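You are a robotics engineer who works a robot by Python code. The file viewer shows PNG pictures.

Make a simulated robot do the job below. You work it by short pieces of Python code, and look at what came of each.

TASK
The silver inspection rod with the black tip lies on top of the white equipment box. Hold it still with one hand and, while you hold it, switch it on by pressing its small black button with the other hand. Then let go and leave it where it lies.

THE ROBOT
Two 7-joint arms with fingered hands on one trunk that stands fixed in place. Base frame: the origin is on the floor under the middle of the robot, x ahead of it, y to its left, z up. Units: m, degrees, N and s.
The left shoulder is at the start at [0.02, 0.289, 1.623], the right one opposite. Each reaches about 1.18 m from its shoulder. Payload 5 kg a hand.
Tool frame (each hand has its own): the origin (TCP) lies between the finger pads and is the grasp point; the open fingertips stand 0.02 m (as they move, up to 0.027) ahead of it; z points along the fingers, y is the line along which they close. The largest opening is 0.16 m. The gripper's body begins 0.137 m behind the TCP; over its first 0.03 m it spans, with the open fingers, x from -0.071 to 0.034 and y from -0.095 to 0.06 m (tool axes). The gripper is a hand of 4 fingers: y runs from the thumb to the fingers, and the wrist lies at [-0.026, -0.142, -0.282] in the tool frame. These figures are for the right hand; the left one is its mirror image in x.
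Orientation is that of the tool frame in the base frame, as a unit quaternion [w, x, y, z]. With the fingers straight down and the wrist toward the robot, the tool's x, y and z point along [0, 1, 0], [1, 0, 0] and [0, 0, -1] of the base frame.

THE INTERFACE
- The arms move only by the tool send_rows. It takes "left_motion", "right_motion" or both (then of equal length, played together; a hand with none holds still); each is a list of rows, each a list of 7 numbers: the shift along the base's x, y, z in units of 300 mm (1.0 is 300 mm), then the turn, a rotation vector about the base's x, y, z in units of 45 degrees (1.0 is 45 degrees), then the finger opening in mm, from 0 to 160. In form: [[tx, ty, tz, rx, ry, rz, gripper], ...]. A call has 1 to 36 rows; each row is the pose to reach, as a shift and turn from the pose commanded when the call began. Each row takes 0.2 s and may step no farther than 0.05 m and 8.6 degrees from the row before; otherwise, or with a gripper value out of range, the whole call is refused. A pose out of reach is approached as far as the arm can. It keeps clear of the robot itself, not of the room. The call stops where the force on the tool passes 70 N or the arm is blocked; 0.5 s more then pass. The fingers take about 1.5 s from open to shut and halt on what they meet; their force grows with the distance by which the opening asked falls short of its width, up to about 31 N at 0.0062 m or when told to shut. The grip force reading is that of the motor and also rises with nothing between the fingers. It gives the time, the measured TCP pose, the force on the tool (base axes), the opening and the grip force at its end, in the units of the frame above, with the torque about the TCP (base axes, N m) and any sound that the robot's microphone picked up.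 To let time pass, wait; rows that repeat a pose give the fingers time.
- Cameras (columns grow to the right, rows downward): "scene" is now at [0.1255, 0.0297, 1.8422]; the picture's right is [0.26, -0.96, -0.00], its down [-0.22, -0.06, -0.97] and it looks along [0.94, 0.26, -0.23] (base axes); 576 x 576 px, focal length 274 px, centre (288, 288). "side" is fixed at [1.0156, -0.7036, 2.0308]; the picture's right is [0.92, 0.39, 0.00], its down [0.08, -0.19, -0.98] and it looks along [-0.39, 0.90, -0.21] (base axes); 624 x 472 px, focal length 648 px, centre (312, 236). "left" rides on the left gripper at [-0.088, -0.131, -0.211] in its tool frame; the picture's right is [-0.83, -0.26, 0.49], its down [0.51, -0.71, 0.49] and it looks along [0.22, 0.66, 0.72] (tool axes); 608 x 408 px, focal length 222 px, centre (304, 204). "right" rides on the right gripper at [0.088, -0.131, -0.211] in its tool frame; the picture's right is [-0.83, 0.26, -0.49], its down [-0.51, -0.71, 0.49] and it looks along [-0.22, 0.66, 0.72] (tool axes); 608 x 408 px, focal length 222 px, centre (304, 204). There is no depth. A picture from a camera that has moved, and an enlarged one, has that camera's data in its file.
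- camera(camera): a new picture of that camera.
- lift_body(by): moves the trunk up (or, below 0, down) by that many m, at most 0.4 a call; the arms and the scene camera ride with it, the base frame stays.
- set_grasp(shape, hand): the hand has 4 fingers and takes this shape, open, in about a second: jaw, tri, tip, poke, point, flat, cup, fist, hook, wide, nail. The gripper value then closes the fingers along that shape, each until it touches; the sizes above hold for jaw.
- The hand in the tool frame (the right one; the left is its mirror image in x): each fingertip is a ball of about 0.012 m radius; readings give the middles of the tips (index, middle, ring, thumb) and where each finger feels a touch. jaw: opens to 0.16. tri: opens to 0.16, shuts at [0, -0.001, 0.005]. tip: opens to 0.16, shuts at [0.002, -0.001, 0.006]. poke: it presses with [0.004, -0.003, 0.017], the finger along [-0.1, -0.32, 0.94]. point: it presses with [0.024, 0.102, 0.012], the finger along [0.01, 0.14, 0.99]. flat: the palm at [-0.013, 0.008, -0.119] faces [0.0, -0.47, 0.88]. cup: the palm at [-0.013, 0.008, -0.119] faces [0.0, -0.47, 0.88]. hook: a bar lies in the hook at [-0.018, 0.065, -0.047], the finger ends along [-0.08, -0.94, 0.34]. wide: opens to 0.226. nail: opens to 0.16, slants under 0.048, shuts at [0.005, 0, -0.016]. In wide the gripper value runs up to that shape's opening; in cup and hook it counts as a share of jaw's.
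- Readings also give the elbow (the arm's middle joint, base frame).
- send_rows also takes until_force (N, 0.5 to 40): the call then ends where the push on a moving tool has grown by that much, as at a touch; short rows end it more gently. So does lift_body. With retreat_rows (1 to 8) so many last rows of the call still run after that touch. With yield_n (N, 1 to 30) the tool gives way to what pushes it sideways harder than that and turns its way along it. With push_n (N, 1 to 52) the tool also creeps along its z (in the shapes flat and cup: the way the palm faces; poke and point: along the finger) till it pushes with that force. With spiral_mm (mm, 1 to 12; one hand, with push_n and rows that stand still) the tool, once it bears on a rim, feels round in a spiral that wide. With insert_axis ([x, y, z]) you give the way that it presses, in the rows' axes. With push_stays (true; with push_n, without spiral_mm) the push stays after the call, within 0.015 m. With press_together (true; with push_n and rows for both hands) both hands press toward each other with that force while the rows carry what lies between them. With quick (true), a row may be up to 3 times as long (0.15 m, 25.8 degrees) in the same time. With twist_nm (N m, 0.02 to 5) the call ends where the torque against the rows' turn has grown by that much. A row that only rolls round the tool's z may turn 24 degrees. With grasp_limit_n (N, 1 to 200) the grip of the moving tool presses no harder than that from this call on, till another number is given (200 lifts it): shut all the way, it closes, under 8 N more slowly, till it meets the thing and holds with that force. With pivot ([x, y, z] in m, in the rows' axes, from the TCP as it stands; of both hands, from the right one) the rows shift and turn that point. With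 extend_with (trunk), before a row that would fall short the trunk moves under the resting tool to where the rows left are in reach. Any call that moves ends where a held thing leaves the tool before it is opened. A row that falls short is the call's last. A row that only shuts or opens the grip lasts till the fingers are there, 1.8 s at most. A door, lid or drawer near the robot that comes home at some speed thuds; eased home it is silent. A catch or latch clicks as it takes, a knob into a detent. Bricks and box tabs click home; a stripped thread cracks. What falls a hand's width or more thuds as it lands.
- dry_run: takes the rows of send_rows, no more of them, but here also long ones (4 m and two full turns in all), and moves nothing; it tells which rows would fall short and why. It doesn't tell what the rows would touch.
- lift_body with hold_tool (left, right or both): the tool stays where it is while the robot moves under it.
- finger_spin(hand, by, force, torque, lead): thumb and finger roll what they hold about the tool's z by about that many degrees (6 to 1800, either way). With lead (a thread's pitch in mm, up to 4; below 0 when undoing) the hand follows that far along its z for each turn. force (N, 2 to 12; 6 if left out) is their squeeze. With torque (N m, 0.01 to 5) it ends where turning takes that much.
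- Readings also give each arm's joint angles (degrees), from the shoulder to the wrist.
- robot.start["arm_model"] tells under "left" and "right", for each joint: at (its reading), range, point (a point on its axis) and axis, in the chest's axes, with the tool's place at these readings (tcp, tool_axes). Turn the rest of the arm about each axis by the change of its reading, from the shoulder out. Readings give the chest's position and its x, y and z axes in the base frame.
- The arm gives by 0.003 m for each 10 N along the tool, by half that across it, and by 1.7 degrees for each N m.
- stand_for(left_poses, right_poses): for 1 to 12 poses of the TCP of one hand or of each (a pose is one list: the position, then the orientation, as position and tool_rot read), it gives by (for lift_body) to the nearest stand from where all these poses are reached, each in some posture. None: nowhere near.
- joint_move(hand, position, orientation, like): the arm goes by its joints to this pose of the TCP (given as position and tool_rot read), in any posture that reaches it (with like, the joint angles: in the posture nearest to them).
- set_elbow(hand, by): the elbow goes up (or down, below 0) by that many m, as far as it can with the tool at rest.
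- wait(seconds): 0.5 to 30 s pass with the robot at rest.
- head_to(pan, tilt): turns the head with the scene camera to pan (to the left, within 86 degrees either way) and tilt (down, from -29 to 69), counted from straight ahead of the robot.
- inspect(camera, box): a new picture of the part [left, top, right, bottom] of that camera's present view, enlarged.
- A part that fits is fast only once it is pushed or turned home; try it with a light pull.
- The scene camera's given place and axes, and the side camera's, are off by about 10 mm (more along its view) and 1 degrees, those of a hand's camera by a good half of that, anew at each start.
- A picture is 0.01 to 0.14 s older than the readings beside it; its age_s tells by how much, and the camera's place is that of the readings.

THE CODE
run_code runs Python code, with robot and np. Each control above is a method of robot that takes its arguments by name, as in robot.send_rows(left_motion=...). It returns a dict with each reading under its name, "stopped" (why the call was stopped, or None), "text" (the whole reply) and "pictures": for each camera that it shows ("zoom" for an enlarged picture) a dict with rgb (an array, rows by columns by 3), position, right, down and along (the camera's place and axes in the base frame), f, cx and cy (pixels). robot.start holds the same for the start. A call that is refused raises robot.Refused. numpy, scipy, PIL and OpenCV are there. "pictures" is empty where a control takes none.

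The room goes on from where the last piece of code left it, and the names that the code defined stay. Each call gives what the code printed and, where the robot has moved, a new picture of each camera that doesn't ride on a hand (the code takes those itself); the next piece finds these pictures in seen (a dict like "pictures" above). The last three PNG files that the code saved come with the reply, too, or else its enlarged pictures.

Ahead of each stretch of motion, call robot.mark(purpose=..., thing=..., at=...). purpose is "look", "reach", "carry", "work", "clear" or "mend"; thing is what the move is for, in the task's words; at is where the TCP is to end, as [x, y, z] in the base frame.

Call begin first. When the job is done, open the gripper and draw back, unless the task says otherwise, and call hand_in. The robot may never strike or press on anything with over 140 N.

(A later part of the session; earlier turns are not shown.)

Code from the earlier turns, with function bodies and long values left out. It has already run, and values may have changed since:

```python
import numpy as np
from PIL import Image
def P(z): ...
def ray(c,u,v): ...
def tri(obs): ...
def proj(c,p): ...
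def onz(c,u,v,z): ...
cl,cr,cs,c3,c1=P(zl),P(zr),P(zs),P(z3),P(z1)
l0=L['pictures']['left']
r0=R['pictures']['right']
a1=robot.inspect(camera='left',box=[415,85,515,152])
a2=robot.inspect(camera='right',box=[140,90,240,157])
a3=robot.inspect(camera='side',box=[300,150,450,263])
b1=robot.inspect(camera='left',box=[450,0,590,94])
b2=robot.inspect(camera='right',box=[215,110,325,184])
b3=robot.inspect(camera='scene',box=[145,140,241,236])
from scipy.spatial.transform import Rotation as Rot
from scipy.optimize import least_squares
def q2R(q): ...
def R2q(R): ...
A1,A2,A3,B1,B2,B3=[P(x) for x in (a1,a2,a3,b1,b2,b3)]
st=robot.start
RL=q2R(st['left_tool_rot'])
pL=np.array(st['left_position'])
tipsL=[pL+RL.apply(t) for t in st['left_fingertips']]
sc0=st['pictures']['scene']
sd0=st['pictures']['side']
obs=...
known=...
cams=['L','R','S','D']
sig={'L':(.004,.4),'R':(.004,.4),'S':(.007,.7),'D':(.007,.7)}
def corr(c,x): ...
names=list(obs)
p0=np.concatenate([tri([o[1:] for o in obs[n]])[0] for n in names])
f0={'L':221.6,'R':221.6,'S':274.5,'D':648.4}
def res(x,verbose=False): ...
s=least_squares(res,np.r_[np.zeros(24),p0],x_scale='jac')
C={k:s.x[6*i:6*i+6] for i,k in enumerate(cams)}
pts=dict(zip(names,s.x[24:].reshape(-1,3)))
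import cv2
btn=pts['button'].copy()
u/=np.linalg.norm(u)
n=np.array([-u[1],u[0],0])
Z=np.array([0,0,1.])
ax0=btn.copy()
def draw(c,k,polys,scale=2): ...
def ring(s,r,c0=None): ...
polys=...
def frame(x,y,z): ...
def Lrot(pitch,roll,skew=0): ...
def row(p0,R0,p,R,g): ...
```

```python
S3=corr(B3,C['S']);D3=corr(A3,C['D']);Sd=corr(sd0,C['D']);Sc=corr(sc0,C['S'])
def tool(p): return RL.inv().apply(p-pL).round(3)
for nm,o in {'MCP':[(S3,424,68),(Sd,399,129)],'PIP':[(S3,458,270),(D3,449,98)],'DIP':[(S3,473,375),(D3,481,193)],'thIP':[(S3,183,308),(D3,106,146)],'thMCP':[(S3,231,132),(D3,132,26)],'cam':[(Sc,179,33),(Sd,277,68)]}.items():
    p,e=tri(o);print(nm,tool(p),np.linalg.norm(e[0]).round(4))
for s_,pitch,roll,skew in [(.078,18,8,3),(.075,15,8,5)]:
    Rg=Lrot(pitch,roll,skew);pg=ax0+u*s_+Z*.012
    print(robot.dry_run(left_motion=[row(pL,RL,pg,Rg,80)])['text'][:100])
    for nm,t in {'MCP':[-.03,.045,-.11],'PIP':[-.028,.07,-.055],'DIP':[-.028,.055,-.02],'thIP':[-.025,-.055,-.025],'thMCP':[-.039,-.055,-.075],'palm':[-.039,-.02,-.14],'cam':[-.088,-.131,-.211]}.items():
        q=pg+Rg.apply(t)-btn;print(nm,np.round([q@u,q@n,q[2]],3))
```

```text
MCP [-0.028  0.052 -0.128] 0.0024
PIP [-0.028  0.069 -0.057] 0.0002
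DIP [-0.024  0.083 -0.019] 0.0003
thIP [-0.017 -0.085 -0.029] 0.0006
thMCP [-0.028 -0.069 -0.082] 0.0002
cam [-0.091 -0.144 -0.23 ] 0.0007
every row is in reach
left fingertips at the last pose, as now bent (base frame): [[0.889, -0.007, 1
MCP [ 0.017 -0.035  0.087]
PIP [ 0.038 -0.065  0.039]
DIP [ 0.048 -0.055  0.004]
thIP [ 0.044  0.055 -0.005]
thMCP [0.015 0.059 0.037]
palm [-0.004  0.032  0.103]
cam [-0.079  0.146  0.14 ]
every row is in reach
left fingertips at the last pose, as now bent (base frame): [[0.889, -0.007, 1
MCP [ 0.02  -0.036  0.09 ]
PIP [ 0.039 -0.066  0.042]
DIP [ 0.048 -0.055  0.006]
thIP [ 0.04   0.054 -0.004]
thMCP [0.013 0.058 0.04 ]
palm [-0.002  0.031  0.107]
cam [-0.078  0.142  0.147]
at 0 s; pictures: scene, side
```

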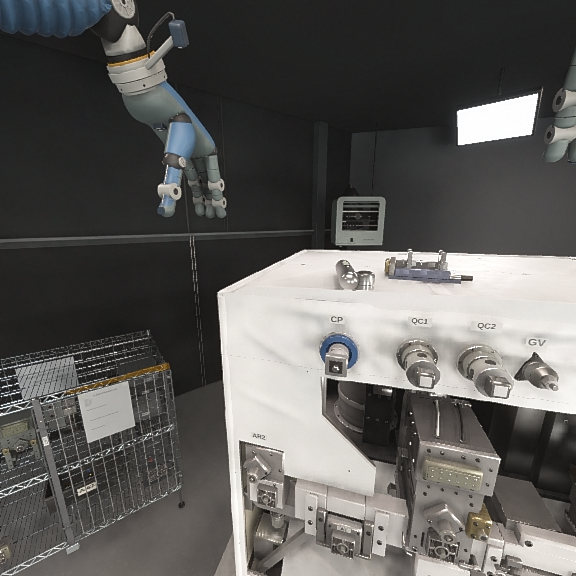

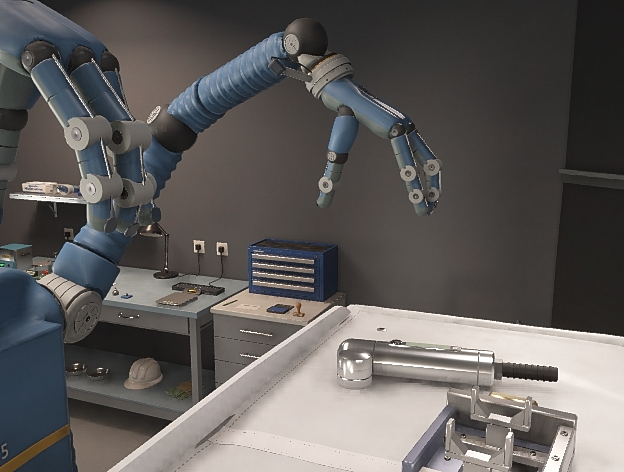

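```python
from scipy.spatial.transform import Slerp
def ease(t): return t*t*(3-2*t)
def path(p0,R0,p1,R1,g0,g1,N,ctrl=None,rot_end=1.0):
    sl=Slerp([0,1],Rot.concatenate([R0,R1]));rows=[]
    for i in range(1,N+1):
        t=ease(i/N)
        p=p0+(p1-p0)*t if ctrl is None else (1-t)**2*p0+2*t*(1-t)*ctrl+t*t*p1
        tr=ease(min(1,i/N/rot_end))
        rows.append(row(p0,R0,p,sl(tr),g0+(g1-g0)*tr))
    return rows
def show(r,h):
    for k in ('position','tool_rot','force','wrist_torque','finger_gap','grip_force','fingertips','joint angles','elbow'):
        print(h,k,r.get(h+'_'+k))
    print('stopped',r['stopped'],'t',r['time'],'chest',r.get('chest position'))
Rg=Lrot(18,7,2);pg=ax0+u*.076+Z*.011
ppre=pg-Rg.apply([0,0,.06])
rows=path(pL,RL,ppre,Rg,160,80,16,ctrl=ppre+np.array([-.04,.05,.06]))
d=robot.dry_run(left_motion=rows);print(d['text'])
if 'every row is in reach' in d['text']:
    robot.mark(purpose='reach',thing='silver inspection rod',at=pg.tolist())
    r=robot.send_rows(left_motion=rows);show(r,'left');print(ppre,R2q(Rg))
    L1=robot.camera(camera='left')['pictures']['left']
    Image.fromarray(L1['rgb']).resize((1216,816),Image.LANCZOS).save('L1.png')
```

```text
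every row is in reach
left fingertips at the last pose, as now bent (base frame): [[0.866, -0.005, 1.783], [0.894, 0.001, 1.792], [0.919, 0.007, 1.806], [0.84, 0.177, 1.766]]
left position [0.8589, 0.0851, 1.7775]
left tool_rot [0.044, 0.981, 0.104, 0.16]
left force [0.4, -0.2, 0.7]
left wrist_torque [0.03, 0.0, 0.06]
left finger_gap 0.0784
left grip_force 0.0
left fingertips [[-0.0106, 0.0508, 0.0061], [0.0196, 0.0526, 0.0057], [0.0479, 0.0532, -0.0004], [0.0002, -0.053, 0.0046]]
left joint angles [125.2, 11.9, 70.0, 32.6, -32.7, -74.5, -61.9]
left elbow [0.3906, 0.3474, 1.867]
stopped None t 3.8 chest [0.0123, -0.0009, 1.622]
[0.85821364 0.08803909 1.77863805] [0.04481703872189671, 0.9802384122694222, 0.10543432900436647, 0.16126900018020054]
at 4 s; pictures: scene, side, L1.png
```

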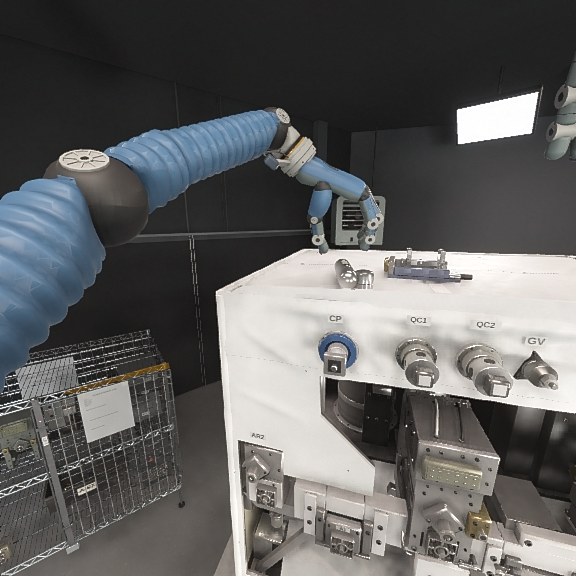

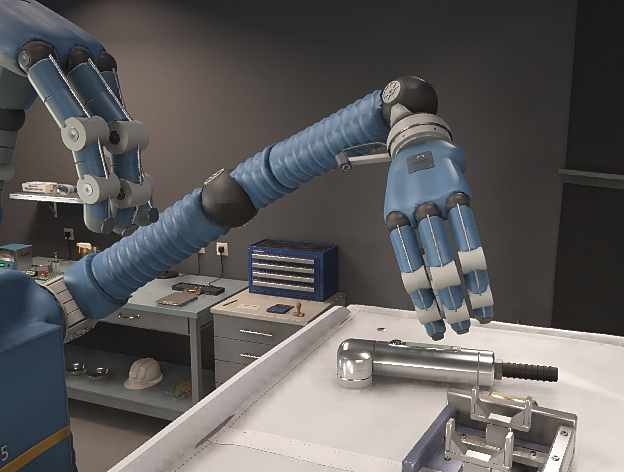

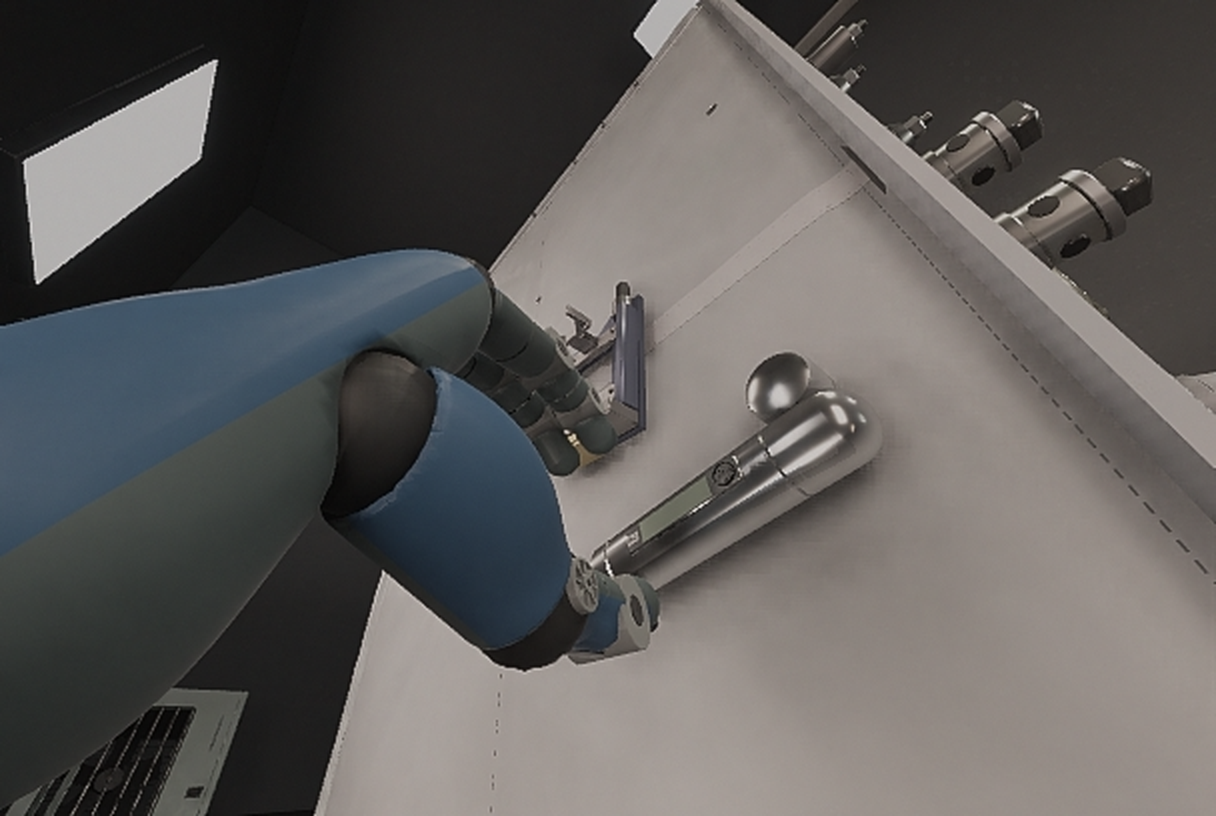

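```python
def hcorr(c,k,Rnow,R0):
    T=Rnow*R0.inv()
    return corr(c,np.r_[T.apply(C[k][:3]),T.apply(C[k][3:])])
RR=q2R(st['right_tool_rot']);pR=np.array(st['right_position'])
e1=robot.inspect(camera='left',box=[300,205,400,272]);E1=P(e1)
e2=robot.inspect(camera='scene',box=[300,215,396,311]);E2=P(e2)
e3=robot.inspect(camera='side',box=[380,290,510,388]);E3=P(e3)
Rn=q2R(r['left_tool_rot']);pn=np.array(r['left_position'])
cc=hcorr(E1,'L',Rn,RL)
for k in ('button','dNL','dNR','dFL','dFR','label'):print(k,proj(cc,pts[k]).round(1),proj(corr(E2,C['S']),pts[k]).round(1))
for t in r['left_fingertips']:
    q=pn+Rn.apply(t);print(q.round(4),proj(corr(E2,C['S']),q).round(1),proj(corr(E3,C['D']),q).round(1))
print(e1.get('left_position'),e1['text'])
```

```text
button [379.1 167.4] [276.8 295.1]
dNL [347.4 234.3] [257.8 295.4]
dNR [324.9 178. ] [290.9 295.3]
dFL [143.7 377.1] [247.3 275.5]
dFR [128.6 320.7] [278.3 275.1]
label [111.4 366.4] [261.3 272.9]
[0.8607 0.033  1.7746] [385.  189.9] [266.4 187.4]
[0.8889 0.0378 1.7844] [375.6 161.5] [386.5 158.8]
[0.9133 0.0437 1.7988] [364.9 125. ] [494.8 108.1]
[0.8505 0.1365 1.7669] [139.8 204.6] [310.9  94.1]
None 6.08 times; it has an f, cx and cy of its own
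at 4 s; pictures: 040_zoom.png, 041_zoom.png, 042_zoom.png
```

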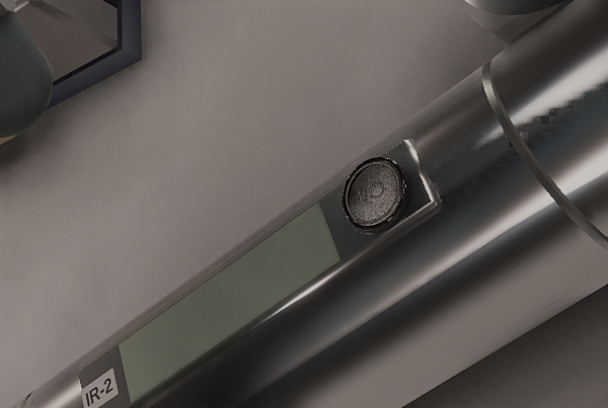

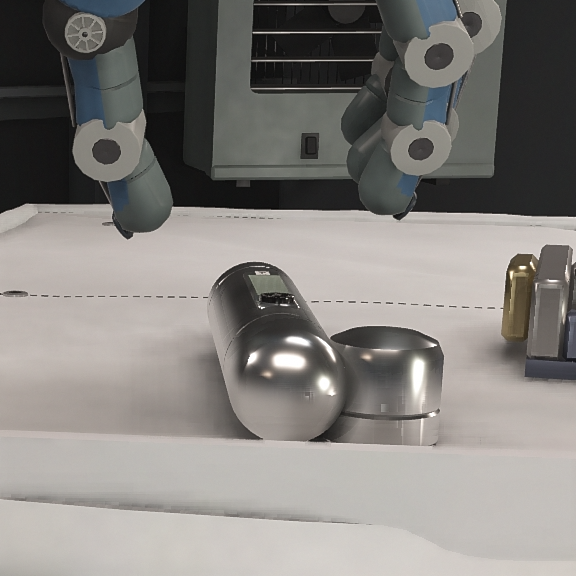

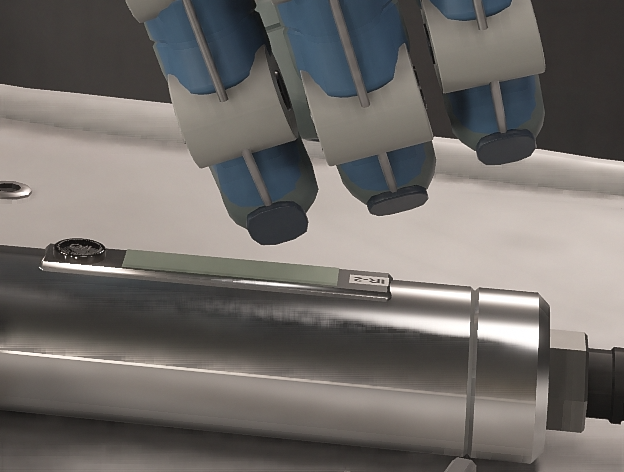

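```python
TL1=Rn*RL.inv()
E1['T']=TL1
obs['button']+=[('L',E1,374,191),('S',E2,277,296)]
obs['dNL']+=[('L',E1,341,260)];obs['dNR']+=[('L',E1,318,202)];obs['dFR']+=[('L',E1,118,346)]
obs['label']+=[('L',E1,100,392),('S',E2,262,273)]
obs['vcorner']+=[('L',E1,143,58)]
tp=[pn+Rn.apply(t) for t in r['left_fingertips']]
known+=[('S',E2,142,203,tp[3]),('S',E2,387,187,tp[0]),('D',E3,270,188,tp[0]),('D',E3,386,160,tp[1]),('D',E3,495,112,tp[2])]
_corr=corr
def corr(c,x):
    if 'T' in c: x=np.r_[c['T'].apply(x[:3]),c['T'].apply(x[3:])]
    return _corr(c,x)
s=least_squares(res,s.x,x_scale='jac');res(s.x,True)
C={k:s.x[6*i:6*i+6] for i,k in enumerate(cams)};pts=dict(zip(names,s.x[24:].reshape(-1,3)))
print(s.cost)
for k in C:print(k,C[k].round(4))
for n_ in pts:print(n_,pts[n_].round(4))
```

```text
button L [1.3 0.4]
button R [-0.4 -0.2]
button S [-0.1 -0.3]
button D [0.1 0.8]
button L [-0.5  0.6]
button S [-0.2 -0.7]
label L [-0.4 -0.8]
label R [-0.5 -0.5]
label S [0.3 0.3]
label D [0.1 0.2]
label L [ 0.6 -0.4]
label S [-0.5 -0.1]
dNL L [0.5 0.8]
dNL R [ 0.3 -0.2]
dNL D [ 0.4 -0.3]
dNL L [-0.2 -0. ]
dNR L [0.1 0.2]
dNR R [0.2 0.8]
dNR D [ 0.5 -0.5]
dNR L [ 0.1 -0. ]
dFL L [-0.3  0.6]
dFL R [-0.2 -0.7]
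dFL S [1.1 0.4]
dFL D [-0.1 -0.3]
dFR L [-0.7 -0.2]
dFR R [0.6 0.4]
dFR S [-0.8 -0.1]
dFR D [ 0.1 -0.1]
dFR L [ 0.3 -0.7]
hole L [-0.1  0.3]
hole R [ 0.3 -0.2]
hole D [-0.2  0. ]
hole2 L [ 0.1 -0.3]
hole2 R [-0.2 -0. ]
hole3 L [0.  0.1]
hole3 R [ 0.1 -0. ]
sc1 L [0.4 0.1]
sc1 R [-0.4 -0.2]
sc1 D [0.4 0.1]
sc2 L [ 0.1 -0. ]
sc2 R [-0.  -0.2]
sc3 L [-0.5 -0.4]
sc3 R [0.  0.2]
sc3 D [-0.3  0.2]
sc4 L [-0.5 -0.1]
sc4 R [0.5 0.1]
sc4 D [-0.4  0.1]
vcorner L [-0.6 -0.3]
vcorner R [-0.4  0.6]
vcorner L [-0.1 -0.3]
known S [-5.6 -1.6]
known S [4.4 1.7]
known S [ 1.9 -2.2]
known S [0.8 3.4]
known D [-2.2 -1.9]
known D [-1.1  2.5]
known S [0.6 2.7]
known S [1.8 3.9]
known D [-6.7  1. ]
known D [-1.7  0.5]
known D [-1.4 -2.4]
13.711654623984128
L [ 0.007   0.0004 -0.0078  0.2133 -0.342   0.0809]
R [ 0.0021  0.0011  0.0008  0.296  -0.2587 -0.2224]
S [-0.0018  0.0069  0.003  -0.0698  0.5513  0.1926]
D [-3.200e-03  6.200e-03 -5.000e-04  8.537e-01 -5.500e-02 -1.040e-01]
button [0.8036 0.0743 1.7369]
label [0.8783 0.086  1.7351]
dNL [0.8147 0.0827 1.7348]
dNR [0.8169 0.0695 1.735 ]
dFL [0.8695 0.0915 1.735 ]
dFR [0.8719 0.0782 1.7353]
hole [0.7305 0.2512 1.6859]
hole2 [1.1077 0.2505 1.6851]
hole3 [1.4665 0.2513 1.6862]
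sc1 [ 0.9185 -0.0826  1.7071]
sc2 [ 0.9102 -0.162   1.707 ]
sc3 [ 1.0115 -0.0773  1.7277]
sc4 [ 1.0066 -0.1269  1.7272]
vcorner [ 0.8934 -0.0301  1.691 ]
at 4 s; pictures: none, as the robot has not moved
```

```python
btn=pts['button'].copy()
u=(pts['dFL']+pts['dFR']-pts['dNL']-pts['dNR']);u[2]=0;u/=np.linalg.norm(u);n=np.array([-u[1],u[0],0])
ax0=btn.copy();ax0[2]=1.711
pg=ax0+u*.076+Z*.008
off=(Rg.apply([0,-.001,.005])@n);pg=pg-n*off
print(pg,pg-pn)
rows=path(pn,Rg,pg,Rg,80,72,6)
d=robot.dry_run(left_motion=rows);print(d['text'])
if 'every row is in reach' in d['text']:
    r=robot.send_rows(left_motion=rows);show(r,'left')
    pn=np.array(r['left_position']);Rn=q2R(r['left_tool_rot'])
    for t in r['left_fingertips']:
        q=pn+Rn.apply(t)-ax0;print(np.round([q@u,q@n,q[2]],4))
    e2=robot.inspect(camera='scene',box=[300,225,396,321])
```

```text
[0.87871158 0.0857639  1.719     ] [ 0.01981158  0.0006639  -0.0585    ]
every row is in reach
left fingertips at the last pose, as now bent (base frame): [[0.879, 0.035, 1.719], [0.906, 0.041, 1.728], [0.931, 0.047, 1.743], [0.868, 0.139, 1.711]]
left position [0.8773, 0.0885, 1.7215]
left tool_rot [0.045, 0.98, 0.105, 0.161]
left force [-0.2, 0.4, 0.1]
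left wrist_torque [-0.02, 0.0, -0.02]
left finger_gap 0.0726
left grip_force 0.1
left fingertips [[-0.0114, 0.0487, 0.0064], [0.0185, 0.0496, 0.0056], [0.0477, 0.0501, 0.0003], [0.0, -0.0503, 0.0048]]
left joint angles [122.0, 15.7, 71.0, 40.5, -35.6, -68.1, -61.4]
left elbow [0.3962, 0.3774, 1.8479]
stopped None t 6.5 chest [0.0123, -0.001, 1.6228]
[ 0.068  -0.0473  0.0069]
[ 0.0961 -0.046   0.0169]
[ 0.1222 -0.0438  0.0309]
[ 0.0747  0.0518 -0.0002]
at 7 s; pictures: scene, side, 045_zoom.png
```

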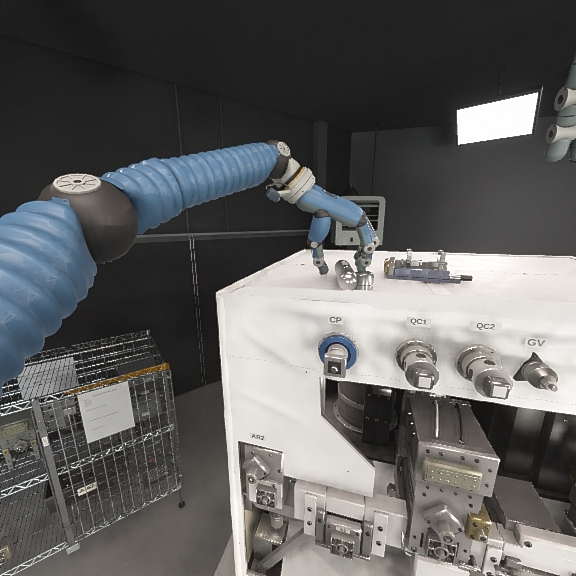

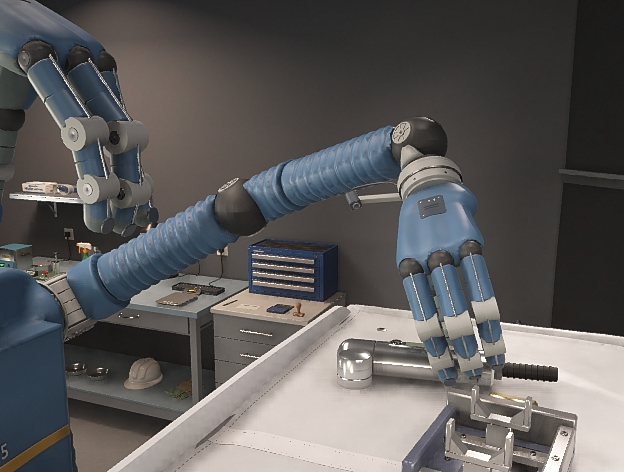

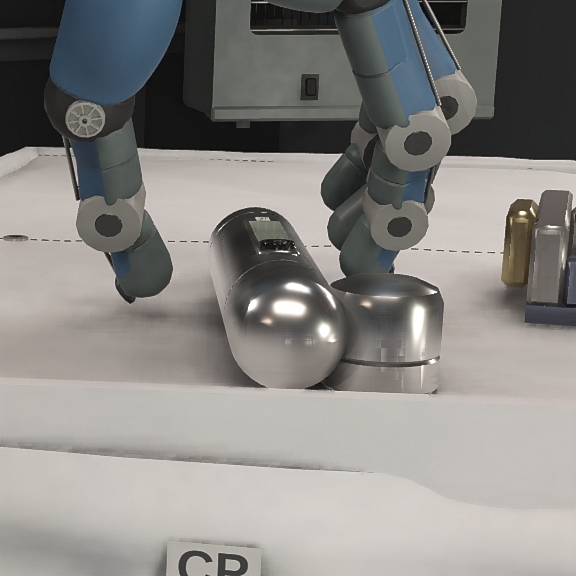

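```python
sh=-n*.002-Z*.003
def rw(sh,g): return [float(v) for v in np.r_[np.array(sh)/.3,0,0,0,g]]
rows=[rw(sh*.6,64),rw(sh,56),rw(sh,48),rw(sh,0),rw(sh,0)]
r=robot.send_rows(left_motion=rows,grasp_limit_n=12);print(r['text'])
pn=np.array(r['left_position']);Rn=q2R(r['left_tool_rot'])
for t in r['left_fingertips']:
    q=pn+Rn.apply(t)-ax0;print(np.round([q@u,q@n,q[2]],4))
e2=robot.inspect(camera='scene',box=[300,225,396,321])
e3=robot.inspect(camera='side',box=[330,300,510,436])
e1=robot.inspect(camera='left',box=[270,160,450,281])
```

```text
time: 9.1
left_position: [0.8785, 0.0864, 1.7188]
left_tool_rot: [0.045, 0.981, 0.105, 0.16]
left_force: [-0.8, -0.1, 0.4]
left_mean force: [0.02, -0.31, 0.51]
left_wrist_torque: [-0.05, 0.03, -0.03]
left_finger_gap: 0.0392
left_grip_force: 12.1
left_shape: jaw
left_fingertips: [[-0.0111, 0.032, 0.0069], [0.019, 0.0327, 0.0056], [0.0488, 0.0267, -0.0001], [-0.0008, -0.0321, 0.0045]]
left_touch: [[-0.0096, 0.0215, 0.0065], [0.0193, 0.0227, 0.0067], [0.0466, 0.0202, 0.0088], [-0.0011, -0.0214, 0.0033]]
left_joint angles: [121.8, 15.6, 71.0, 40.6, -35.5, -67.9, -61.4]
left_elbow: [0.3992, 0.3761, 1.8454]
right_position: [0.5531, -0.2338, 1.9422]
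right_tool_rot: [-0.001, 0.707, 0.707, -0.001]
right_force: [-0.5, 0.0, -0.7]
right_mean force: [0.03, 0.17, 0.18]
right_wrist_torque: [-0.02, 0.02, 0.0]
right_finger_gap: 0.1596
right_grip_force: 0.1
right_shape: jaw
right_fingertips: [[0.011, 0.0919, 0.0052], [-0.0185, 0.0925, 0.0064], [-0.0479, 0.0928, 0.0004], [0.0005, -0.0923, 0.0026]]
right_joint angles: [155.8, 34.1, 77.4, 77.9, 112.0, 98.7, -137.2]
right_elbow: [0.1851, -0.5104, 1.9741]
left joints allow a turn about the tool's z of: [0.0, -150.0]
trunk travel left (down, up): [-0.625, 0.065]
chest position: [0.0126, -0.0011, 1.6228]
chest axes: [[1.0, 0.0001, -0.0077], [-0.0001, 1.0, 0.0007], [0.0077, -0.0007, 1.0]]
head pan, tilt: [15.3, 13.1]
[ 0.0686 -0.0331  0.0018]
[ 0.0969 -0.0315  0.0123]
[ 0.1232 -0.0228  0.026 ]
[ 0.0754  0.0315 -0.0006]
at 9 s; pictures: scene, side, 048_zoom.png, 049_zoom.png, 050_zoom.png
```

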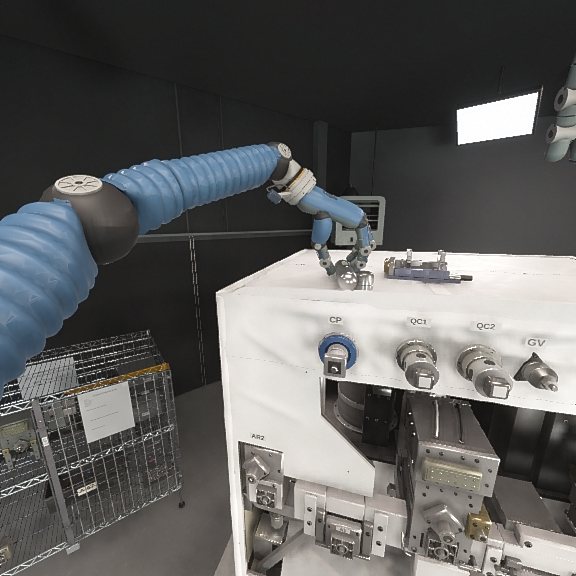

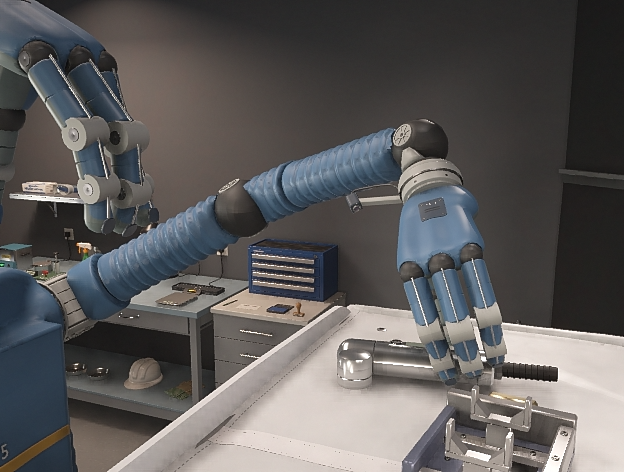

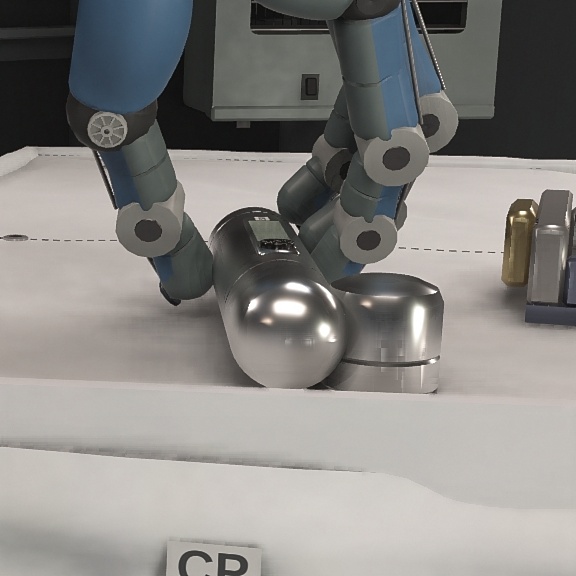

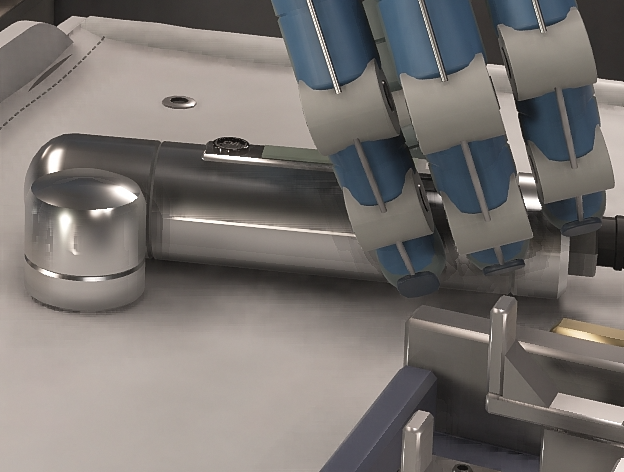

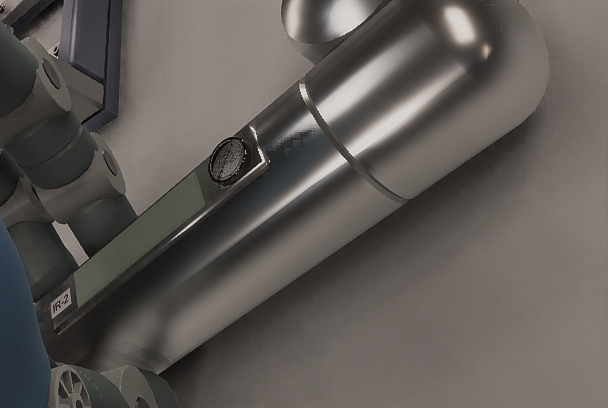

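```python
robot.mark(purpose='reach',thing='small black button of the inspection rod',at=[0.72,0.01,1.77])
r=robot.set_grasp(shape='point',hand='right');print(r['text'])
g1=robot.inspect(camera='side',box=[0,0,330,250])
Rc=robot.camera(camera='right')['pictures']['right']
```

```text
time: 10.7
left_position: [0.8784, 0.0862, 1.7189]
left_tool_rot: [0.045, 0.98, 0.104, 0.161]
left_force: [1.0, -0.8, 0.5]
left_wrist_torque: [-0.06, -0.02, -0.12]
left_finger_gap: 0.0387
left_grip_force: 11.8
left_shape: jaw
left_fingertips: [[-0.0096, 0.0324, 0.0067], [0.019, 0.0327, 0.0056], [0.0492, 0.0263, 0.0009], [-0.0008, -0.0321, 0.0045]]
left_touch: [[-0.0101, 0.0221, 0.0065], [0.0185, 0.0216, 0.0066], [0.0457, 0.0201, 0.0083], [-0.0014, -0.0211, 0.004]]
left_joint angles: [121.8, 15.6, 71.0, 40.5, -35.5, -67.9, -61.6]
left_elbow: [0.3998, 0.3774, 1.8462]
right_position: [0.5527, -0.234, 1.9424]
right_tool_rot: [-0.001, 0.708, 0.706, -0.001]
right_force: [-1.0, -1.1, 0.4]
right_wrist_torque: [-0.05, -0.03, -0.03]
right_finger_gap: 0.0
right_grip_force: 0.0
right_shape: point
right_fingertips: [[0.0236, 0.1018, 0.0003], [-0.017, -0.0134, -0.082], [-0.0438, -0.0167, -0.0932], [0.0301, 0.051, -0.0413]]
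right_joint angles: [155.8, 34.0, 77.3, 77.7, 112.0, 98.8, -137.3]
right_elbow: [0.1901, -0.5134, 1.9808]
trunk travel left (down, up): [-0.625, 0.065]
chest position: [0.0124, -0.0012, 1.6228]
chest axes: [[1.0, -0.0001, -0.0076], [0.0001, 1.0, 0.0008], [0.0076, -0.0008, 1.0]]
head pan, tilt: [15.3, 13.1]
at 11 s; pictures: scene, side, 053_zoom.png
```

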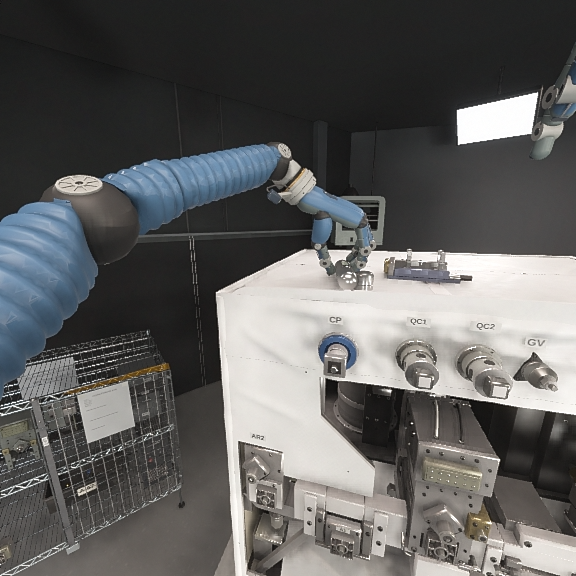

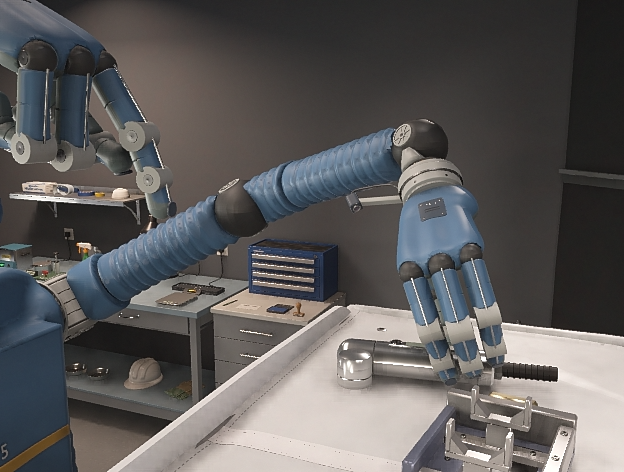

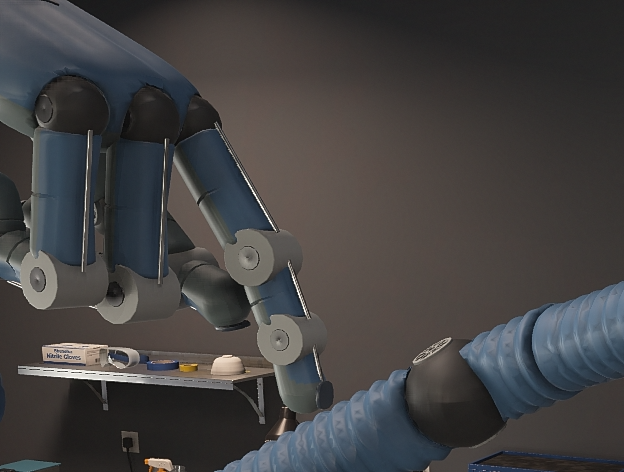

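```python
pr=np.array(r['right_position']);Rr=q2R(r['right_tool_rot'])
tipT=np.array([0.0236,0.1018,0.0003])
def Rrot(psi,t):
    R0=frame([0,1,0],[1,0,0],[0,0,-1])
    return Rot.from_euler('z',psi,degrees=True)*Rot.from_euler('y',-t,degrees=True)*R0
Rp=Rrot(25,17)
print(Rp.as_matrix().round(3))
tip_pre=btn+Z*(.012+.012)
pp=tip_pre-Rp.apply(tipT);print(pp)
h=np.array([np.cos(np.radians(25)),np.sin(np.radians(25)),0])
rows=path(pr,Rr,pp,Rp,160,160,14,ctrl=pp-h*.09+Z*.05,rot_end=.8)
for rr in rows:
    p=pr+np.array(rr[:3])*.3;R_=Rot.from_rotvec(np.radians(np.array(rr[3:6])*45))*Rr
    print((p+R_.apply(tipT)).round(3))
d=robot.dry_run(right_motion=rows);print(d['text'])
```

```text
[[-0.423  0.867  0.265]
 [ 0.906  0.404  0.124]
 [-0.     0.292 -0.956]]
[0.72524573 0.01171538 1.73144748]
[ 0.657 -0.204  1.938]
[ 0.664 -0.184  1.927]
[ 0.674 -0.156  1.911]
[ 0.686 -0.122  1.892]
[ 0.7   -0.086  1.871]
[ 0.715 -0.05   1.85 ]
[ 0.73  -0.017  1.83 ]
[0.745 0.011 1.812]
[0.759 0.034 1.797]
[0.772 0.051 1.784]
[0.784 0.063 1.774]
[0.795 0.07  1.767]
[0.801 0.073 1.762]
[0.804 0.074 1.761]
every row is in reach
right fingertips at the last pose, as now bent (base frame): [[0.803, 0.076, 1.764], [0.699, -0.018, 1.808], [0.704, -0.046, 1.818], [0.744, 0.056, 1.788]]
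at 11 s; pictures: scene, side
```

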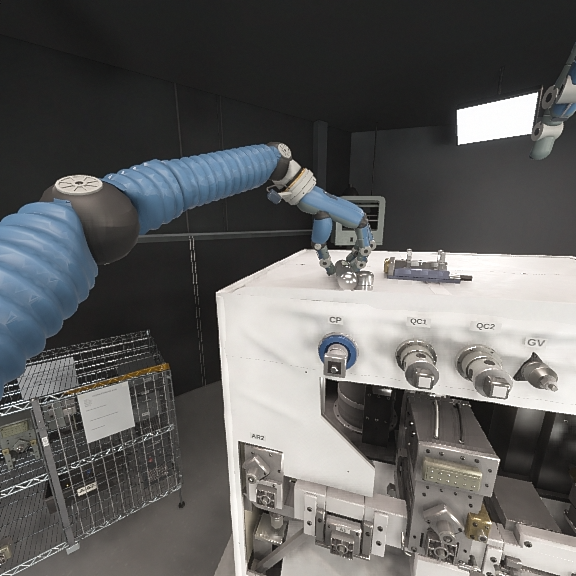

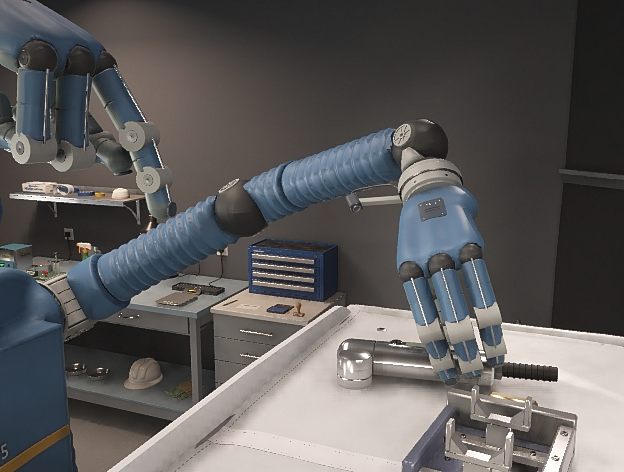

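```python
robot.mark(purpose='reach',thing='small black button of the inspection rod',at=pp.tolist())
r=robot.send_rows(right_motion=rows);print(r['text'])
pr=np.array(r['right_position']);Rr=q2R(r['right_tool_rot'])
tip=pr+Rr.apply(r['right_fingertips'][0]);print('tip',tip,tip-btn)
e2=robot.inspect(camera='scene',box=[315,230,379,294])
e3=robot.inspect(camera='side',box=[335,270,465,368])
e1=robot.inspect(camera='left',box=[270,130,420,231])
```

```text
time: 14.8
left_position: [0.8771, 0.0869, 1.7186]
left_tool_rot: [0.046, 0.98, 0.106, 0.16]
left_force: [1.7, -0.5, 0.5]
left_wrist_torque: [-0.08, -0.05, 0.0]
left_finger_gap: 0.0393
left_grip_force: 12.3
left_shape: jaw
left_fingertips: [[-0.0104, 0.0318, 0.0074], [0.019, 0.0327, 0.0056], [0.0489, 0.0262, 0.0001], [-0.0008, -0.0321, 0.0045]]
left_touch: [[-0.0105, 0.0222, 0.0068], [0.0194, 0.0223, 0.0068], [0.0455, 0.0185, 0.0084], [-0.0005, -0.0215, 0.004]]
left_joint angles: [122.2, 16.1, 70.9, 41.8, -35.6, -67.3, -60.9]
left_elbow: [0.3979, 0.3796, 1.8441]
right_position: [0.7253, 0.0121, 1.7343]
right_tool_rot: [0.08, 0.53, 0.835, 0.124]
right_force: [-0.5, 0.1, 0.2]
right_wrist_torque: [0.0, 0.0, 0.01]
right_finger_gap: 0.0
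right_grip_force: 0.1
right_shape: point
right_fingertips: [[0.0241, 0.1003, 0.0005], [-0.0165, -0.0108, -0.09], [-0.0439, -0.0148, -0.0991], [0.0297, 0.0473, -0.0427]]
right_joint angles: [134.8, 26.9, 76.0, 94.7, 90.4, 54.9, -129.6]
right_elbow: [0.3176, -0.46, 1.9097]
right joints allow a turn about the tool's z of: [120.0, -20.0]
trunk travel left (down, up): [-0.625, 0.065]
chest position: [0.0142, 0.0, 1.6233]
chest axes: [[1.0, 0.0001, -0.0089], [-0.0001, 1.0, -0.0002], [0.0089, 0.0002, 1.0]]
head pan, tilt: [15.3, 13.1]
tip [0.80197593 0.07483351 1.76304818] [-0.00160621  0.00054954  0.02612415]
at 15 s; pictures: scene, side, 059_zoom.png, 060_zoom.png, 061_zoom.png
```

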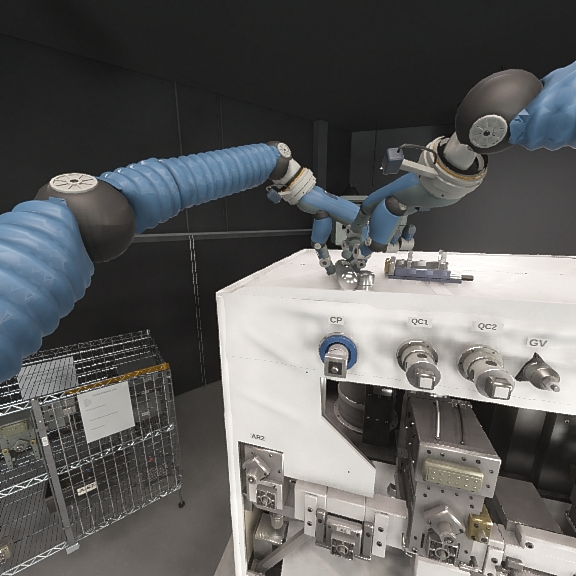

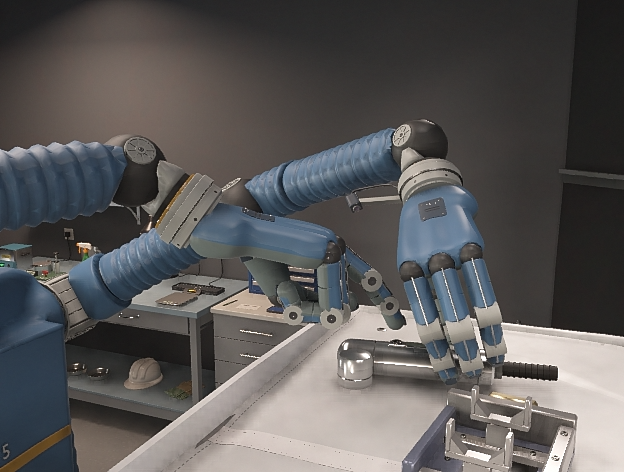

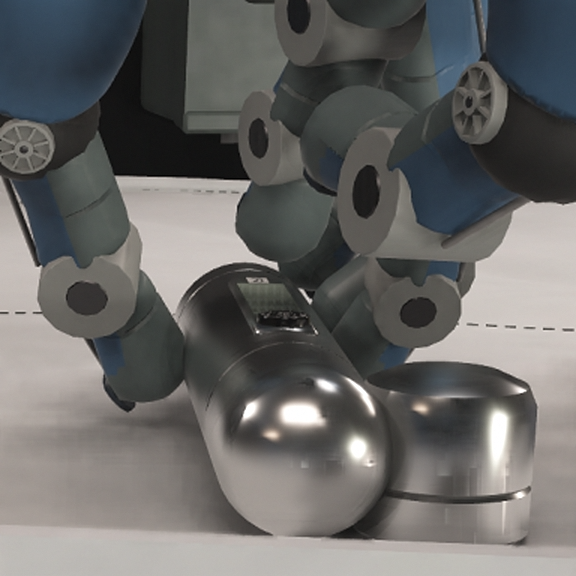

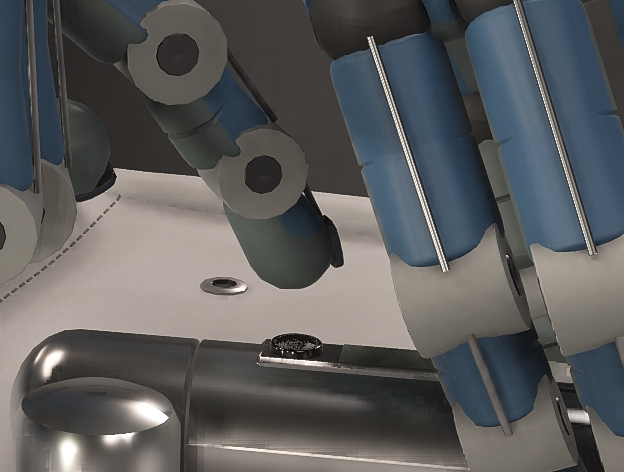

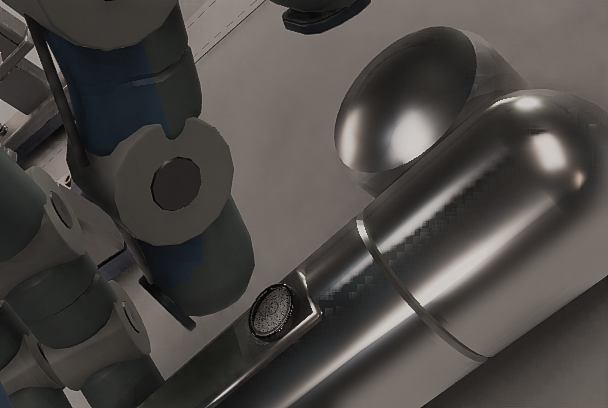

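```python
S_=corr(P(e2),C['S']);D_=corr(P(e3),C['D'])
b2_=tri([(S_,284,317),(D_,297,343)]);t2_=tri([(S_,281,215),(D_,291,247)])
print(b2_,t2_,t2_[0]-b2_[0])
print(proj(S_,tip),proj(D_,tip),proj(S_,btn),proj(D_,btn))
```

```text
(array([0.8037, 0.0751, 1.7364]), [array([0.    , 0.0001, 0.0001]), array([-0.    , -0.0001, -0.0001])]) (array([0.8009, 0.0767, 1.7634]), [array([-0.0001, -0.0003, -0.0007]), array([0.0001, 0.0003, 0.0007])]) [-0.0028  0.0016  0.027 ]
[289.03122834 218.7751439 ] [293.65630385 248.06508184] [286.76171915 314.85059242] [295.79705592 342.64968743]
at 15 s; pictures: none, as the robot has not moved
```

```python
c=np.array([.0025,-.0013,0])
rows=[rw(c*.6-Z*.005,160),rw(c-Z*.010,160)]+[rw(c-Z*(.010+.0015*i),160) for i in range(1,10)]
robot.mark(purpose='work',thing='small black button of the inspection rod',at=(pr+c-Z*.018).tolist())
r=robot.send_rows(right_motion=rows,until_force=6);print(r['text'])
pr=np.array(r['right_position']);Rr=q2R(r['right_tool_rot'])
tip=pr+Rr.apply(r['right_fingertips'][0]);print('tip',tip,tip-btn)
e2=robot.inspect(camera='scene',box=[315,230,379,294])
e3=robot.inspect(camera='side',box=[355,300,459,378])
e1=robot.inspect(camera='left',box=[270,160,400,247])
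```

```text
time: 17.7
left_position: [0.8771, 0.0868, 1.7185]
left_tool_rot: [0.046, 0.98, 0.106, 0.16]
left_force: [2.0, 0.2, 1.0]
left_wrist_torque: [-0.07, -0.01, 0.03]
left_finger_gap: 0.0393
left_grip_force: 11.9
left_shape: jaw
left_fingertips: [[-0.0104, 0.0318, 0.0074], [0.019, 0.0327, 0.0056], [0.0489, 0.0262, 0.0001], [-0.0008, -0.0321, 0.0045]]
left_touch: [[-0.0102, 0.0221, 0.0072], [0.0192, 0.0221, 0.0068], [0.0458, 0.0191, 0.0082], [0.0, -0.0209, 0.0042]]
left_joint angles: [122.1, 16.0, 70.9, 41.5, -35.6, -67.4, -61.1]
left_elbow: [0.3947, 0.3828, 1.8482]
right_position: [0.7277, 0.0117, 1.7131]
right_tool_rot: [0.083, 0.529, 0.834, 0.132]
right_force: [-1.0, -0.7, 4.6]
right_wrist_torque: [0.33, -0.42, 0.08]
right_finger_gap: 0.0
right_grip_force: 0.0
right_shape: point
right_fingertips: [[0.0249, 0.1007, -0.0005], [-0.0165, -0.0108, -0.09], [-0.0439, -0.0148, -0.0991], [0.0297, 0.0473, -0.0427]]
right_touch: [[0.0239, 0.0975, 0.0089], -, -, -]
right_joint angles: [133.9, 27.9, 74.7, 97.2, 87.2, 52.6, -126.8]
right_elbow: [0.3201, -0.4707, 1.9007]
right joints allow a turn about the tool's z of: [130.0, -20.0]
trunk travel left (down, up): [-0.625, 0.065]
chest position: [0.0138, -0.0011, 1.6233]
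chest axes: [[1.0, 0.0, -0.0084], [0.0, 1.0, -0.0001], [0.0084, 0.0001, 1.0]]
head pan, tilt: [15.3, 13.1]
heard: click
tip [0.80361766 0.07497047 1.74462946] [3.55180665e-05 6.86497338e-04 7.70542544e-03]
at 18 s; pictures: scene, side, 064_zoom.png, 065_zoom.png, 066_zoom.png
```

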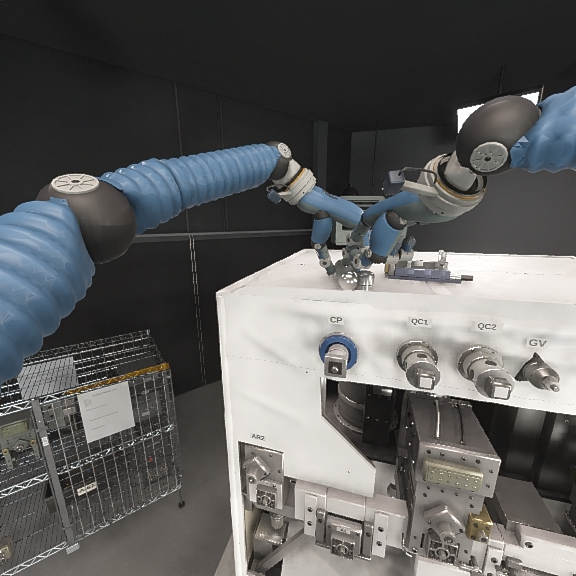

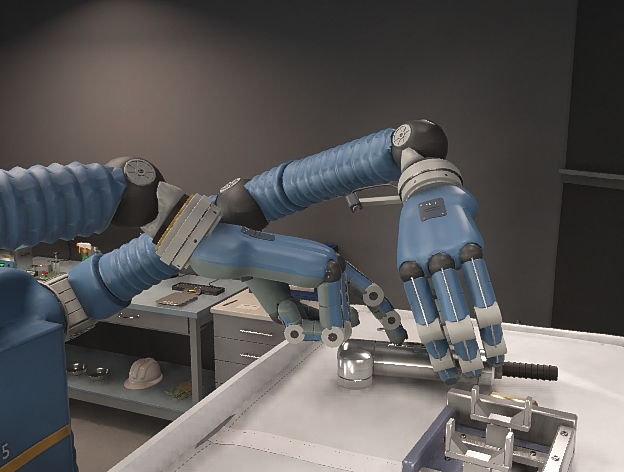

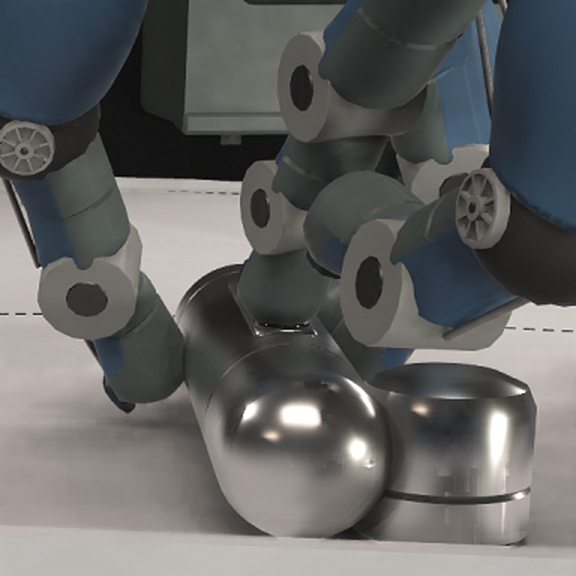

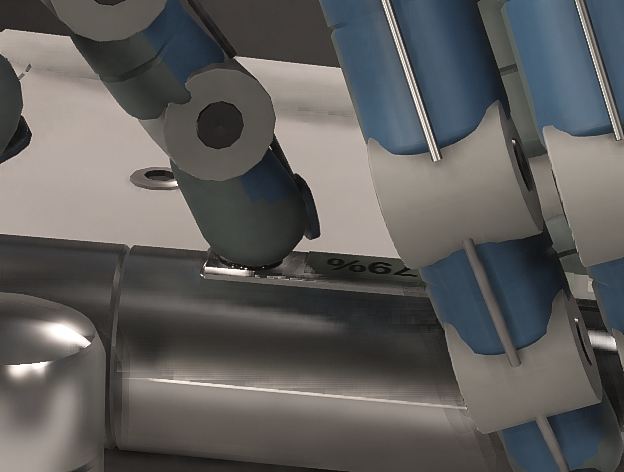

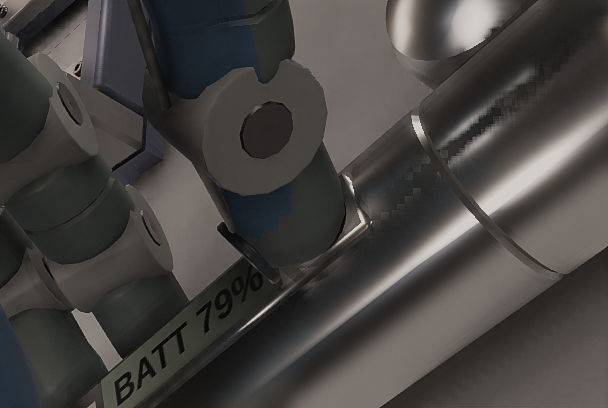

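```python
pe=pr-h*.13+np.array([0,-.04,.12])
rows=path(pr,Rr,pe,Rr,160,160,9,ctrl=pr+Z*.05-h*.005)
d=robot.dry_run(right_motion=rows);print(d['text'])
if 'every row is in reach' in d['text']:
    robot.mark(purpose='clear',thing='small black button of the inspection rod',at=pe.tolist())
    r=robot.send_rows(right_motion=rows);print(r['text'])
    e1=robot.inspect(camera='left',box=[270,160,450,281])
```

```text
every row is in reach
right fingertips at the last pose, as now bent (base frame): [[0.686, -0.021, 1.861], [0.583, -0.115, 1.913], [0.589, -0.142, 1.919], [0.627, -0.043, 1.884]]
time: 20.6
left_position: [0.878, 0.0861, 1.719]
left_tool_rot: [0.045, 0.98, 0.106, 0.16]
left_force: [-0.7, 1.1, 1.0]
left_wrist_torque: [0.01, -0.02, 0.03]
left_finger_gap: 0.037
left_grip_force: 12.2
left_shape: jaw
left_fingertips: [[-0.01, 0.0317, 0.0071], [0.019, 0.0327, 0.0056], [0.0489, 0.0262, 0.0001], [0.0014, -0.0329, 0.0046]]
left_touch: [[-0.0096, 0.0225, 0.0071], [0.0189, 0.0216, 0.0078], [0.0458, 0.0179, 0.0083], [-0.0001, -0.0219, 0.0053]]
left_joint angles: [122.0, 15.7, 70.9, 41.0, -35.6, -67.7, -61.2]
left_elbow: [0.3961, 0.3773, 1.8481]
right_position: [0.6089, -0.0848, 1.83]
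right_tool_rot: [0.081, 0.53, 0.835, 0.126]
right_force: [0.1, 0.0, -0.2]
right_wrist_torque: [0.0, -0.03, -0.01]
right_finger_gap: 0.1536
right_grip_force: 0.0
right_shape: point
right_fingertips: [[0.0241, 0.0996, -0.0003], [-0.0165, -0.0108, -0.09], [-0.0439, -0.0148, -0.0991], [0.0297, 0.0473, -0.0427]]
right_joint angles: [145.5, 39.9, 81.0, 103.1, 101.1, 65.1, -135.2]
right_elbow: [0.2308, -0.5504, 1.9222]
right joints allow a turn about the tool's z of: [140.0, -30.0]
trunk travel left (down, up): [-0.625, 0.065]
chest position: [0.0138, -0.0009, 1.6222]
chest axes: [[1.0, -0.0001, -0.0077], [0.0001, 1.0, 0.0007], [0.0077, -0.0007, 1.0]]
head pan, tilt: [15.3, 13.1]
at 21 s; pictures: scene, side, 070_zoom.png
```

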